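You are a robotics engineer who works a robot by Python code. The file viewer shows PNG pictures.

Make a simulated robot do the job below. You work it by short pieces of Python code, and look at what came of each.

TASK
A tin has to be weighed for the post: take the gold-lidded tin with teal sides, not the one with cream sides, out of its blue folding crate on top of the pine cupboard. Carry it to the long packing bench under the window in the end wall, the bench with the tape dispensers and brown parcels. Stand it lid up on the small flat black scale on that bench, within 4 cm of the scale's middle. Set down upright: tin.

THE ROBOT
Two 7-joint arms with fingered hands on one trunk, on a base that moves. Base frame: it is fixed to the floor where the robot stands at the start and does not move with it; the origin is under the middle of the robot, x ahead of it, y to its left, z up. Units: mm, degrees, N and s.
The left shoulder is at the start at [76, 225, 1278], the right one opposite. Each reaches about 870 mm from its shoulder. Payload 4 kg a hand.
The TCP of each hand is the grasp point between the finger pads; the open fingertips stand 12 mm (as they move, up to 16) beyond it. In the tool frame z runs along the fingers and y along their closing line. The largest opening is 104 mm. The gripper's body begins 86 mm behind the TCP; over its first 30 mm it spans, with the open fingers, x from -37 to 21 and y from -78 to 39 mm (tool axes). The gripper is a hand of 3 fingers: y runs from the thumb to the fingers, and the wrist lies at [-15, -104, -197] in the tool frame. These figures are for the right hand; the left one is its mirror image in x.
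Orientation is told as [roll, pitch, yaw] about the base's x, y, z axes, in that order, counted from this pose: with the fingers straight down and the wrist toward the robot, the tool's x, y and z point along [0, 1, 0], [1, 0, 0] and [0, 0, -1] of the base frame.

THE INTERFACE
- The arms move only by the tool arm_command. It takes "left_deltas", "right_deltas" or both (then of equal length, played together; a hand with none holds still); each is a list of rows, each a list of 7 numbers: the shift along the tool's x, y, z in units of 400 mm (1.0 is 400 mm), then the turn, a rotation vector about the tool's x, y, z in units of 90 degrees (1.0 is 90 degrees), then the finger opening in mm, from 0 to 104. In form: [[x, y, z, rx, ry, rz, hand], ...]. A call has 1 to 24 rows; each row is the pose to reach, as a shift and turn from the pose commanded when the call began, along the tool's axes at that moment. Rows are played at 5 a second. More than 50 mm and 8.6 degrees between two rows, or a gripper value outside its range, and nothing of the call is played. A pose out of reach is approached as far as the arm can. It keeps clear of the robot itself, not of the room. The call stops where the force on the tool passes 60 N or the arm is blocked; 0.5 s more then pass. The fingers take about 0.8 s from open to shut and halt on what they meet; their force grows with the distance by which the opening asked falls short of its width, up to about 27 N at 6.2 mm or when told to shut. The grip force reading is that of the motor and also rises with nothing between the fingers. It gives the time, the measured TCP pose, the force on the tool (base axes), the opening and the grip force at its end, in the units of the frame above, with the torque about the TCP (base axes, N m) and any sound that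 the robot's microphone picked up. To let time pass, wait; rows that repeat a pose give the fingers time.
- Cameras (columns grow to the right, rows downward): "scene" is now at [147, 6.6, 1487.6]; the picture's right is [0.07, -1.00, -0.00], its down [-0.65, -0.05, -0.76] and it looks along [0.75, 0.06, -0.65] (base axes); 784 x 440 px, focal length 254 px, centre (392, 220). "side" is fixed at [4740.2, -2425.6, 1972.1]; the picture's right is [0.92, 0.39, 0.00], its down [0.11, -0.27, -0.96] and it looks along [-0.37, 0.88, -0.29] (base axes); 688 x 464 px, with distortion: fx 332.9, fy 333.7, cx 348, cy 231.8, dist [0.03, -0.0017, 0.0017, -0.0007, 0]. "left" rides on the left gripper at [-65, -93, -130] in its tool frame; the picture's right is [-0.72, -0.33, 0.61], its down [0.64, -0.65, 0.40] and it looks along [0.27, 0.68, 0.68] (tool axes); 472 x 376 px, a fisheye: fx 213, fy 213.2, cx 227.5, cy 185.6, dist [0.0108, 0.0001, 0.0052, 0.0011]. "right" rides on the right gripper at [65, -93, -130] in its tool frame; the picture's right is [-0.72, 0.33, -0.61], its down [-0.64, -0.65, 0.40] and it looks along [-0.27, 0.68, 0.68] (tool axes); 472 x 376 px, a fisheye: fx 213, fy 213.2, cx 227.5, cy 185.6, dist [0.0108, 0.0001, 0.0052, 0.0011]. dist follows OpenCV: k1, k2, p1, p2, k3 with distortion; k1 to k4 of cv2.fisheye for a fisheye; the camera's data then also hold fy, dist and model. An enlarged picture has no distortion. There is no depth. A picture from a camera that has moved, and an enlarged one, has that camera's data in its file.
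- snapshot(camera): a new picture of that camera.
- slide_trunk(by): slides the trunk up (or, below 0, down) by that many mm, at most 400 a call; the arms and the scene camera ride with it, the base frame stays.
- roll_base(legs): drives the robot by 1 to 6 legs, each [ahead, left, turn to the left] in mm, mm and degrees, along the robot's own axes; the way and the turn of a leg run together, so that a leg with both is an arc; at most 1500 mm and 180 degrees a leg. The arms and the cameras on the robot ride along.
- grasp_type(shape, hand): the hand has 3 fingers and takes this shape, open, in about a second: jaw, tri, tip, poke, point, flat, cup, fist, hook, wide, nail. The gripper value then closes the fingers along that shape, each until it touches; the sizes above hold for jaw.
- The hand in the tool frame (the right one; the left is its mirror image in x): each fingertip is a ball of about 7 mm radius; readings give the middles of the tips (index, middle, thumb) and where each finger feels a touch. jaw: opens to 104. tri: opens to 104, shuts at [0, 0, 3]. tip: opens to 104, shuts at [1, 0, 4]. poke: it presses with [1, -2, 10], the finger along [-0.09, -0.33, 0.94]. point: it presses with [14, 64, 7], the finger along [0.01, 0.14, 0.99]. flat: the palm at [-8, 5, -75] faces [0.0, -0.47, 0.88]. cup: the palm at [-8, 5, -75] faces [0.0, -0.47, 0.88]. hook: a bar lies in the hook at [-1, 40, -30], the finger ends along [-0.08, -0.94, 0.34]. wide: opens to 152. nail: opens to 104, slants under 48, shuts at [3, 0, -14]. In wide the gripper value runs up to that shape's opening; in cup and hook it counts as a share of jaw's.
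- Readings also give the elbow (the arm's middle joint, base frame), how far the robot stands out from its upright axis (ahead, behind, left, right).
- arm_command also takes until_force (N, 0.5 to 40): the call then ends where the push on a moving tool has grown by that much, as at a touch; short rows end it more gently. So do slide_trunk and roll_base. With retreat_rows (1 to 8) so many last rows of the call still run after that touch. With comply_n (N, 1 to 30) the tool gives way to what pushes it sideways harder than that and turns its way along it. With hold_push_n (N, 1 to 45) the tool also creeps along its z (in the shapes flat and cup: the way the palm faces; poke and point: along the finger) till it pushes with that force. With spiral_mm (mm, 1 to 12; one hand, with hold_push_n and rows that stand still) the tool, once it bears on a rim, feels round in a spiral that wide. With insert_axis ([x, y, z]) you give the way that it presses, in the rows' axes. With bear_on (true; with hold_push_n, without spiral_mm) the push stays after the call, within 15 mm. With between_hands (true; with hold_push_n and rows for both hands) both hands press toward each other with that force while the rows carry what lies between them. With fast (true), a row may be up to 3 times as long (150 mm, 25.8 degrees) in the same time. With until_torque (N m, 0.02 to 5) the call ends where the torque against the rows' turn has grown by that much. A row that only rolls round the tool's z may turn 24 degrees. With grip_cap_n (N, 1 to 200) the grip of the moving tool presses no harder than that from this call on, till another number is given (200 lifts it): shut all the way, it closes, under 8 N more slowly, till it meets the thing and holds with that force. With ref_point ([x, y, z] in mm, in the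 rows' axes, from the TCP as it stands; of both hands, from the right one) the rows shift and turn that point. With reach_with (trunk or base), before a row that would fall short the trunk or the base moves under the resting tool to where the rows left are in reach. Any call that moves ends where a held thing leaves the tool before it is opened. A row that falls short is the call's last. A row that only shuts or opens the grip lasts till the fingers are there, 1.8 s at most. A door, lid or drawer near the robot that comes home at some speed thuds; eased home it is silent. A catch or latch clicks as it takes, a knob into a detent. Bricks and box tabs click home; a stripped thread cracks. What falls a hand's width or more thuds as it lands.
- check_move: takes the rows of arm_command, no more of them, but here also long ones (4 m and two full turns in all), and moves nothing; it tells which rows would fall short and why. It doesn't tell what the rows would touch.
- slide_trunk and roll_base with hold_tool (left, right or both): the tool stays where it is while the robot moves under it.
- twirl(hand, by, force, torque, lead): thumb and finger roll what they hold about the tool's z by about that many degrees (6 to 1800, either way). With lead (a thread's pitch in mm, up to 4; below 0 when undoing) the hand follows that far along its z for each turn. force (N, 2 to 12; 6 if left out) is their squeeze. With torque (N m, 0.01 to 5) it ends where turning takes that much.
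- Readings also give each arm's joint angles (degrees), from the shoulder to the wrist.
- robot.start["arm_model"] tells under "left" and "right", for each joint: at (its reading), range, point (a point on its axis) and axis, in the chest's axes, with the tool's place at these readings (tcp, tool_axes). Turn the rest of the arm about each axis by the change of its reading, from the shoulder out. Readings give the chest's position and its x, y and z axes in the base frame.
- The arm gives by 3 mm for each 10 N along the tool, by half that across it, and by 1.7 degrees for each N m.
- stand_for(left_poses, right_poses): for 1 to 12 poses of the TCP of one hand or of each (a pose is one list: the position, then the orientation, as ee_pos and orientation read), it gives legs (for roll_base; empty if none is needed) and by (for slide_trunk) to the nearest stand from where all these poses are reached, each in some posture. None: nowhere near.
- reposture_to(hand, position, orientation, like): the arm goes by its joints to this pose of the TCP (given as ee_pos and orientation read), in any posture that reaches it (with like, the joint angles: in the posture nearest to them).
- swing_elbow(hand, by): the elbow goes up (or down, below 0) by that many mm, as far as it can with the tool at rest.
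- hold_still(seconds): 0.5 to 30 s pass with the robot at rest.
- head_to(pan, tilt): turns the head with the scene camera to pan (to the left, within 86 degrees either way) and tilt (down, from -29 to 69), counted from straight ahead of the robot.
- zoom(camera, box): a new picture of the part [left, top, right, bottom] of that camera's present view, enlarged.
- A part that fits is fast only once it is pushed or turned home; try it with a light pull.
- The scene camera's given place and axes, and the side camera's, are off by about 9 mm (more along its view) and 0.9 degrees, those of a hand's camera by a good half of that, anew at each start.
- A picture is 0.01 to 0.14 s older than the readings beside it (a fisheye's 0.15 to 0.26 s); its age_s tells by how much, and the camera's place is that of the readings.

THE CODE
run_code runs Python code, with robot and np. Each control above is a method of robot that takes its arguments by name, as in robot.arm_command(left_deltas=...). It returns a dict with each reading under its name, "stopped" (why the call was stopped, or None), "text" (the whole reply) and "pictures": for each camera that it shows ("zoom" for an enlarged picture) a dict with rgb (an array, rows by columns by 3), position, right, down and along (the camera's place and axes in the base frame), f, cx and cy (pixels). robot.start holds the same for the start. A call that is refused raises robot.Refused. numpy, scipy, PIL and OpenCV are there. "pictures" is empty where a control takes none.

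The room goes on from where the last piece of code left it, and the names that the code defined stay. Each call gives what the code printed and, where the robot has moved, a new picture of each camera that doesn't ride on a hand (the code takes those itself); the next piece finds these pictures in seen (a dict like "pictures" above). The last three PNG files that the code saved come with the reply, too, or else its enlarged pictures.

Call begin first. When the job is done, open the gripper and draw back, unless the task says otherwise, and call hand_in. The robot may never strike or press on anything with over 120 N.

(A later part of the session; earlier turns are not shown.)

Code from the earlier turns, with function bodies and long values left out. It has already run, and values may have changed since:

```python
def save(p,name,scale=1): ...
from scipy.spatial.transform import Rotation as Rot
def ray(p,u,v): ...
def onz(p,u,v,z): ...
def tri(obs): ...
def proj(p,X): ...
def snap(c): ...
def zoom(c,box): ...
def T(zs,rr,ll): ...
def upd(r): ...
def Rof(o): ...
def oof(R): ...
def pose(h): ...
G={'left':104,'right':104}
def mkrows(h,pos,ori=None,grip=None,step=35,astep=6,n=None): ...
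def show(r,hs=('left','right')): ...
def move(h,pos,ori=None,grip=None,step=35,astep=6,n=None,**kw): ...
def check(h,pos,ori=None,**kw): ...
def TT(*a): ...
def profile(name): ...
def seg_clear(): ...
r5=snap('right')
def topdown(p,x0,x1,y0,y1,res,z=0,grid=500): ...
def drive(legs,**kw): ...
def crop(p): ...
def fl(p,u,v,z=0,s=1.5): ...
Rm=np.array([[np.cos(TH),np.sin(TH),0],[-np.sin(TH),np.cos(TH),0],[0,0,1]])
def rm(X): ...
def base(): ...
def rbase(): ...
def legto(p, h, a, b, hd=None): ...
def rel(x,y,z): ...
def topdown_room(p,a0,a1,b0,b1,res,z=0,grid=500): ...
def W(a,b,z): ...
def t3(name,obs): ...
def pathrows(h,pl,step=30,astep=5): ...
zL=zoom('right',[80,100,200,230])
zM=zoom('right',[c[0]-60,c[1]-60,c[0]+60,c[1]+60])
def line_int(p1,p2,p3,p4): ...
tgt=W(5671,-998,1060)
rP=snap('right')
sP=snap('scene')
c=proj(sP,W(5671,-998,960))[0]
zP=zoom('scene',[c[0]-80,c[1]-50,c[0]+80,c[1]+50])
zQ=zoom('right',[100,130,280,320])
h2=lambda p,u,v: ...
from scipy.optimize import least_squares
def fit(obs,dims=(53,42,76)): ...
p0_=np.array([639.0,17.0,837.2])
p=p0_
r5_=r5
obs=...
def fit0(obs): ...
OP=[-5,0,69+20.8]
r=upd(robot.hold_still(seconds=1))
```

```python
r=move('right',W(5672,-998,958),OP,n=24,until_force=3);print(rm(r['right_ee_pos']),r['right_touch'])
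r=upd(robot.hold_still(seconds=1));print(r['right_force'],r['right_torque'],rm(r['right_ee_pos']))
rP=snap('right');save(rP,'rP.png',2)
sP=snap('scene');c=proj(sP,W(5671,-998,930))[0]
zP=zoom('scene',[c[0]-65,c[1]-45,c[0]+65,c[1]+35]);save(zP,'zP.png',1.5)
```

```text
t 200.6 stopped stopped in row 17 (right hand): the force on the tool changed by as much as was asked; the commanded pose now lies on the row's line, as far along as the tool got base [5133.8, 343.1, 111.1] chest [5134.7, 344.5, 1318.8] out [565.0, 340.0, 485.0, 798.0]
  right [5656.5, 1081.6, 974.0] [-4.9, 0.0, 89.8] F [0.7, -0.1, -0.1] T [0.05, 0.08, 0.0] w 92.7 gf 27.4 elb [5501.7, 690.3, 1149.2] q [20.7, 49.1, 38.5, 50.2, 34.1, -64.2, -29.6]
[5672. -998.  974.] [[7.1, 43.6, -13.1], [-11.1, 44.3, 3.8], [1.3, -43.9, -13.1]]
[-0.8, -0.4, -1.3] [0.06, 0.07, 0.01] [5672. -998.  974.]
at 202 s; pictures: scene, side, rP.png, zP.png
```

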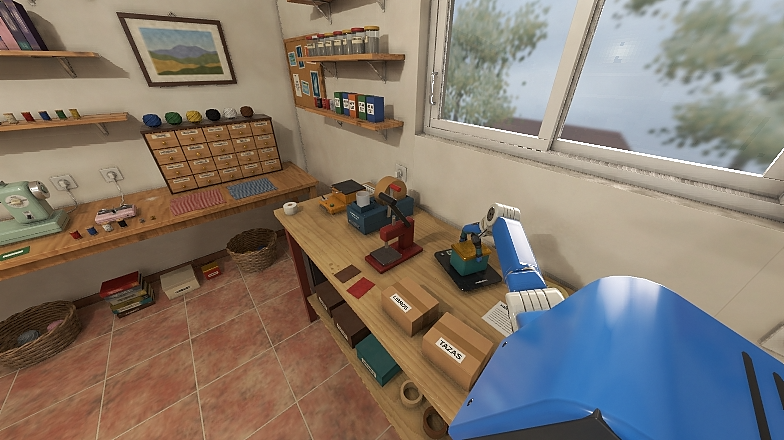

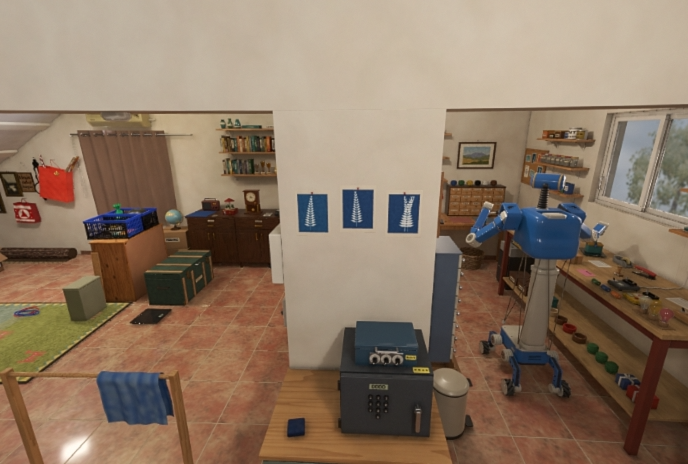

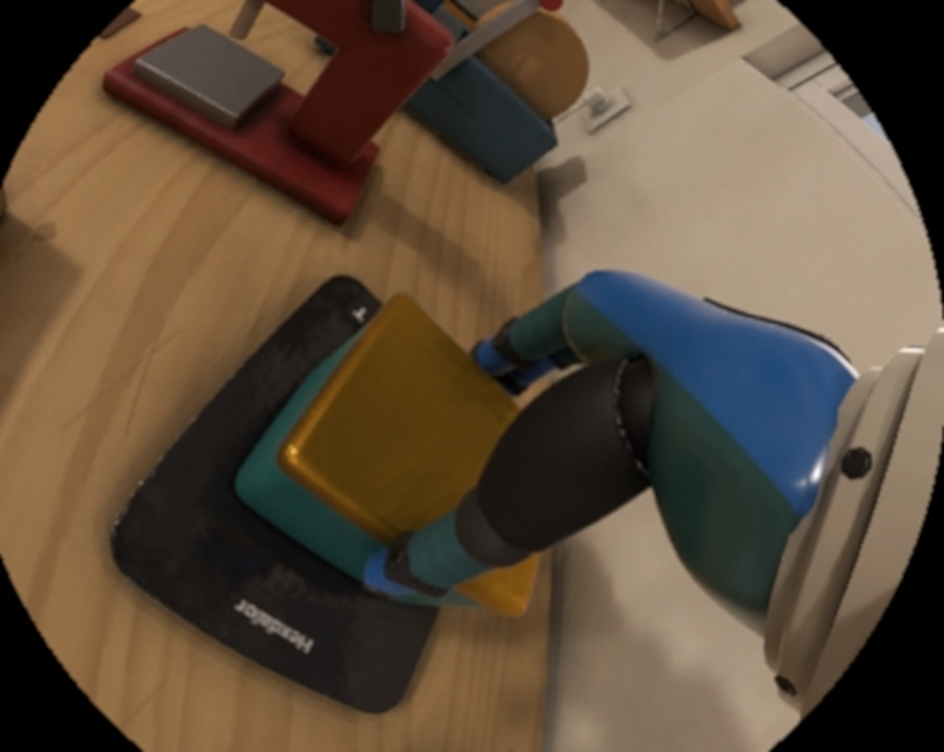

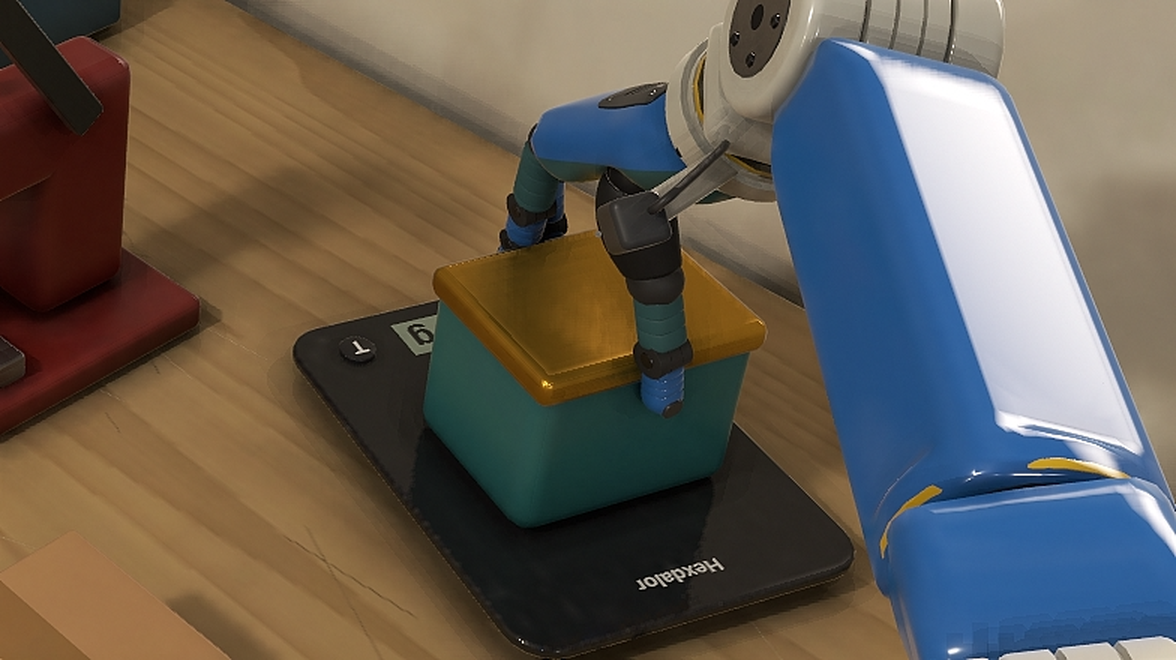

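```python
p,R=pose('right')
r=move('right',p+[0,0,-2],None,n=3)
r=upd(robot.hold_still(seconds=0.6));print(r['right_force'],r['right_torque'])
rows=[[0,0,0,0,0,0,g] for g in (82,86,90,94,99,105,112,120,124,124)]
r=upd(robot.arm_command(right_deltas=rows));G['right']=124;show(r,('right',));print(r.get('right_touch'))
p,R=pose('right')
if not r.get('right_touch'):
    r=move('right',p+[0,0,40],None,step=8)
    r=move('right',p+[0,0,110],None,step=20)
upd(robot.hold_still(seconds=1))
rP=snap('right');save(rP,'rP.png',2)
sP=snap('scene');c=proj(sP,W(5671,-998,930))[0]
zP=zoom('scene',[c[0]-65,c[1]-45,c[0]+65,c[1]+35]);save(zP,'zP.png',1.5)
```

```text
t 202.3 stopped None base [5133.8, 343.2, 111.1] chest [5134.3, 343.3, 1318.1] out [565.0, 340.0, 486.0, 798.0]
  right [5657.8, 1081.1, 973.4] [-4.9, -0.2, 89.7] F [-0.1, -0.2, 0.9] T [0.02, 0.02, 0.03] w 92.7 gf 27.1 elb [5501.7, 690.3, 1149.2] q [20.7, 49.1, 38.5, 50.1, 34.1, -64.1, -29.6]
[0.5, 0.3, 2.4] [0.1, 0.09, 0.03]
t 206.1 stopped None base [5133.8, 343.1, 111.1] chest [5134.5, 343.6, 1318.0] out [576.0, 340.0, 486.0, 805.0]
  right [5657.3, 1081.9, 970.4] [-4.9, 0.0, 89.8] F [0.4, -0.1, -0.9] T [0.01, -0.01, -0.01] w 123.5 gf 0.0 elb [5501.7, 690.3, 1149.2] q [20.8, 49.0, 38.4, 49.7, 34.1, -63.8, -29.8]
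None
t 207.5 stopped None base [5133.8, 343.2, 111.1] chest [5134.4, 343.5, 1318.0] out [576.0, 340.0, 486.0, 804.0]
  right [5656.4, 1081.8, 1012.3] [-4.9, 0.0, 89.8] F [-0.8, -0.5, -0.6] T [-0.02, 0.02, -0.01] w 124.2 gf 0.0 elb [5511.0, 692.8, 1154.4] q [20.8, 50.9, 38.5, 54.3, 34.1, -69.1, -27.1]
t 208.9 stopped None base [5133.8, 343.1, 111.1] chest [5134.5, 343.6, 1318.0] out [575.0, 340.0, 486.0, 805.0]
  right [5658.2, 1079.9, 1079.7] [-4.9, 0.0, 89.8] F [-0.1, 0.0, 0.3] T [0.01, -0.01, -0.01] w 124.2 gf 0.1 elb [5521.4, 698.6, 1181.9] q [22.8, 55.2, 38.3, 58.5, 34.7, -77.1, -24.2]
at 210 s; pictures: scene, side, rP.png, zP.png
```

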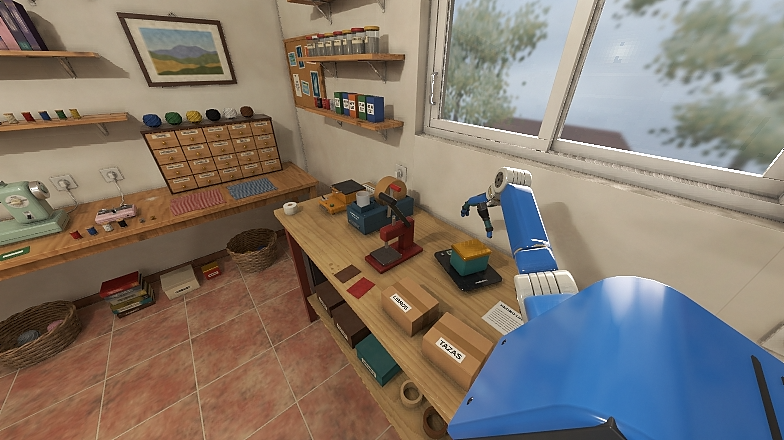

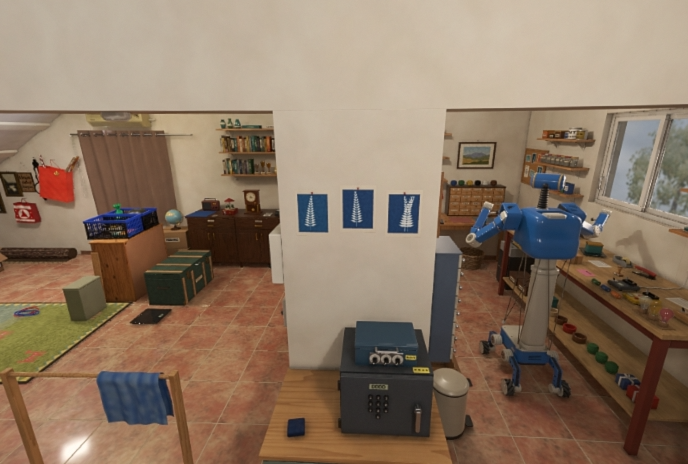

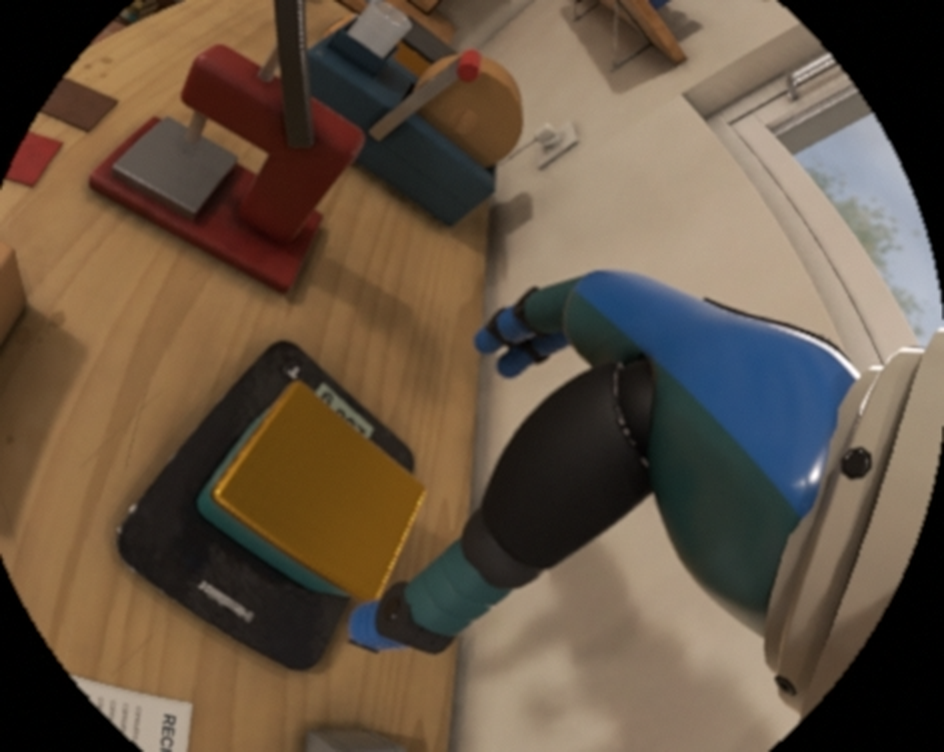

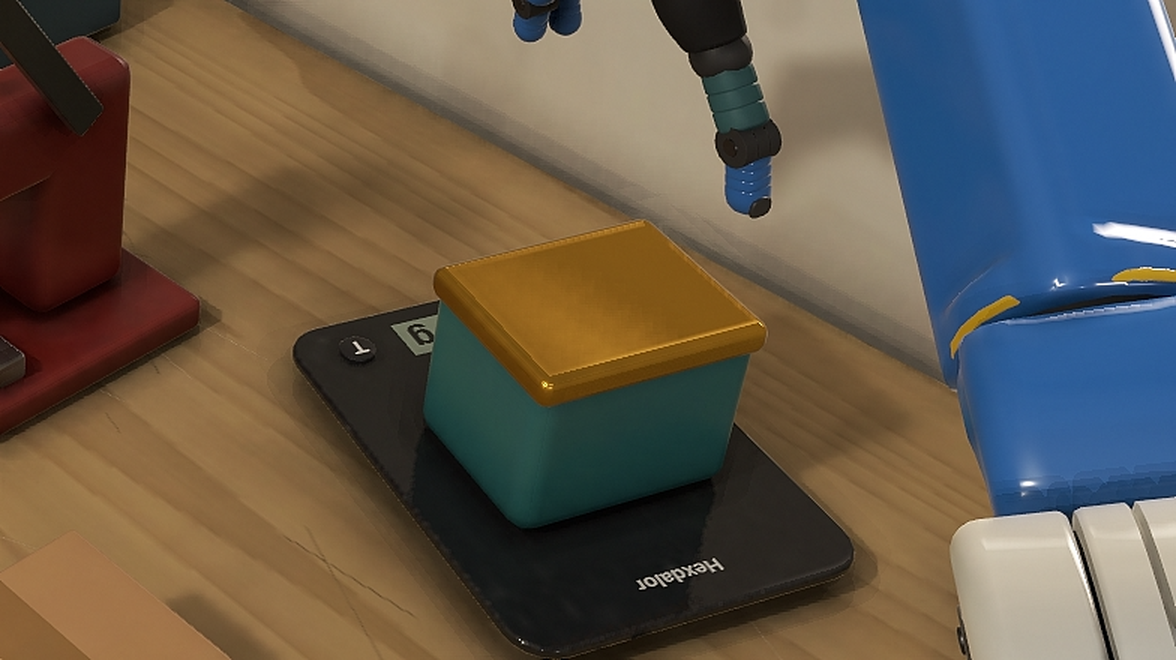

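```python
lid=np.array([Rm@onz(rP,u/2-.25,v/2-.25,984) for u,v in [(297,378),(428,490),(376,603),(211,496)]]);print('lid centre',lid.mean(0).round(),[np.linalg.norm(lid[i]-lid[(i+1)%4]).round() for i in range(4)])
scl=np.array([Rm@onz(rP,u/2-.25,v/2-.25,902) for u,v in [(283,341),(413,460),(310,668),(119,548)]]);print('scale centre',scl.mean(0).round())
b1,b2=fl(zP,424,420,902),fl(zP,722,474,902);s1,s2=fl(zP,294,348,902),fl(zP,853,552,902)
print('head view offset',rm((b1+b2)/2-(s1+s2)/2))
r=upd(robot.slide_trunk(by=100))
upd(robot.hold_still(seconds=0.5))
rr=snap('right');c=proj(rr,W(5680,-975,920))[0];zR=zoom('right',[c[0]-50,c[1]-50,c[0]+50,c[1]+50]);save(zR,'zR.png',1.5)
pl=[(W(5572,-1142,1175),[-5,0,35+20.8]),(W(5448,-1080,1170),[-5,0,52+20.8]),(W(5262,-1005,1170),[-5,0,75+20.8]),(W(5070,-1015,1175),[-5,0,95+20.8])]
rows=pathrows('right',pl,step=40,astep=7);print(len(rows));ck=robot.check_move(right_deltas=rows);print(ck['text'])
if 'every row is in reach' in ck['text']:
    r=upd(robot.arm_command(right_deltas=rows));show(r,('right',));print(rm(r['right_ee_pos']))
upd(robot.hold_still(seconds=2))
sP=snap('scene');c=proj(sP,W(5600,-998,930))[0]
zP2=zoom('scene',[c[0]-110,c[1]-70,c[0]+110,c[1]+60]);save(zP2,'zP.png',1.5)
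```

```text
lid centre [ 5673. -1001.   984.] [np.float64(114.0), np.float64(85.0), np.float64(112.0), np.float64(87.0)]
scale centre [5675. -996.  902.]
head view offset [ 3. -5.  0.]
20
every row is in reach
right fingertips at the last pose, as now bent (base frame): [[5064.0, 911.0, 1175.0], [5079.0, 919.0, 1176.0], [5130.0, 789.0, 1177.0]]
t 217.6 stopped None base [5133.8, 343.2, 111.1] chest [5133.2, 343.7, 1420.5] out [574.0, 340.0, 487.0, 366.0]
  right [5100.2, 853.2, 1173.3] [-5.3, 0.2, 115.7] F [0.1, -0.1, 0.0] T [0.0, -0.02, 0.0] w 124.2 gf 0.1 elb [5333.8, 646.6, 1140.6] q [19.4, 16.4, -15.1, 131.8, 6.5, -110.8, 20.3]
[ 5071. -1014.  1173.]
at 220 s; pictures: scene, side, zR.png, zP.png
```

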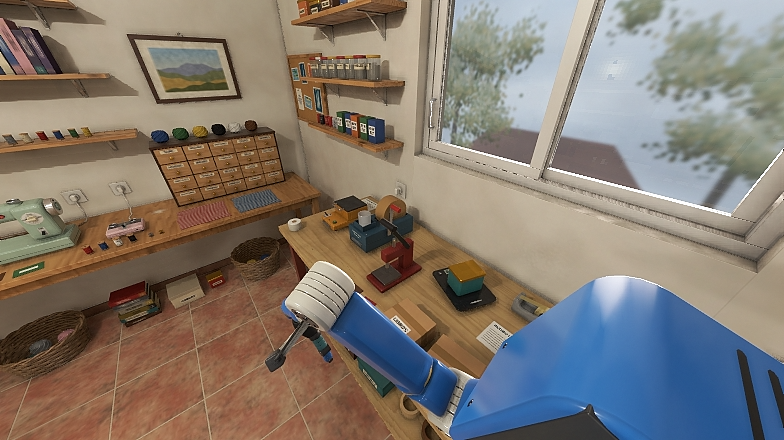

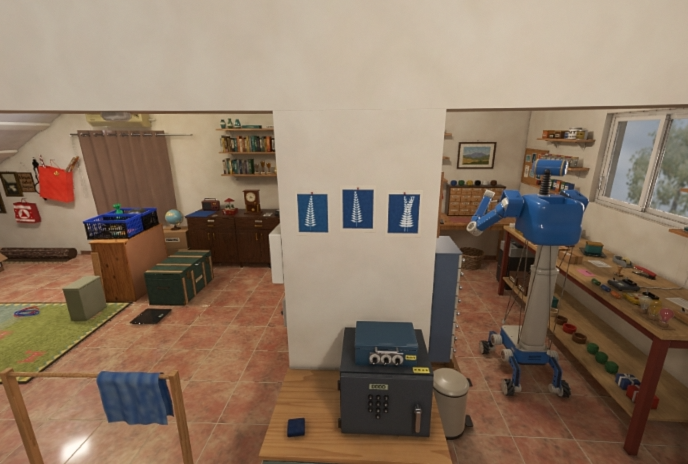

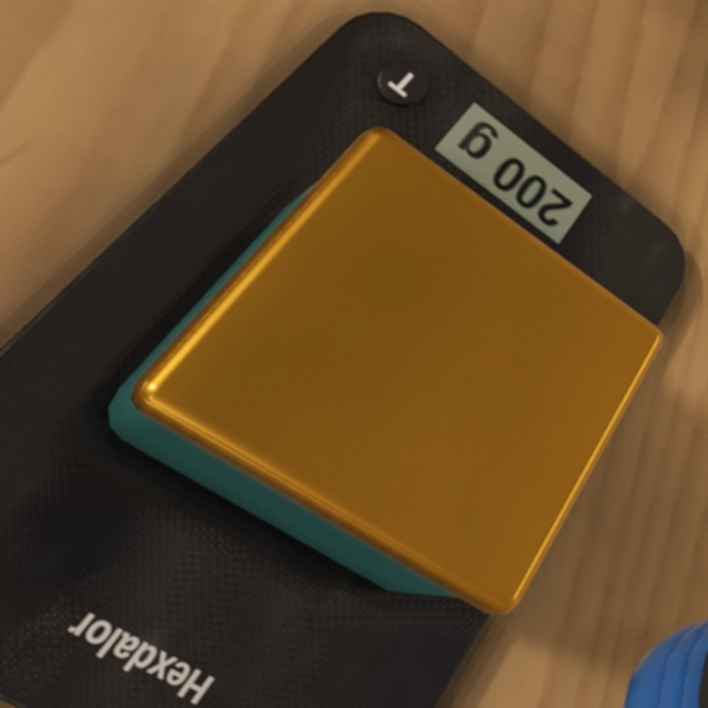

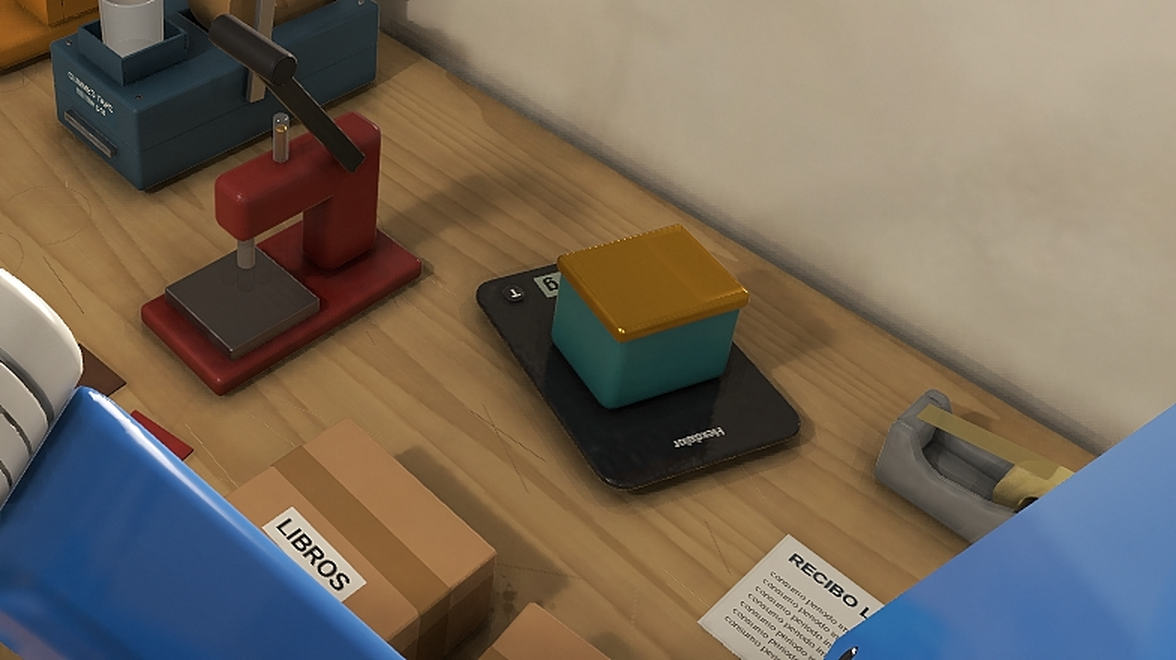

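Request:
hand_in()

```text
Handed in.
```

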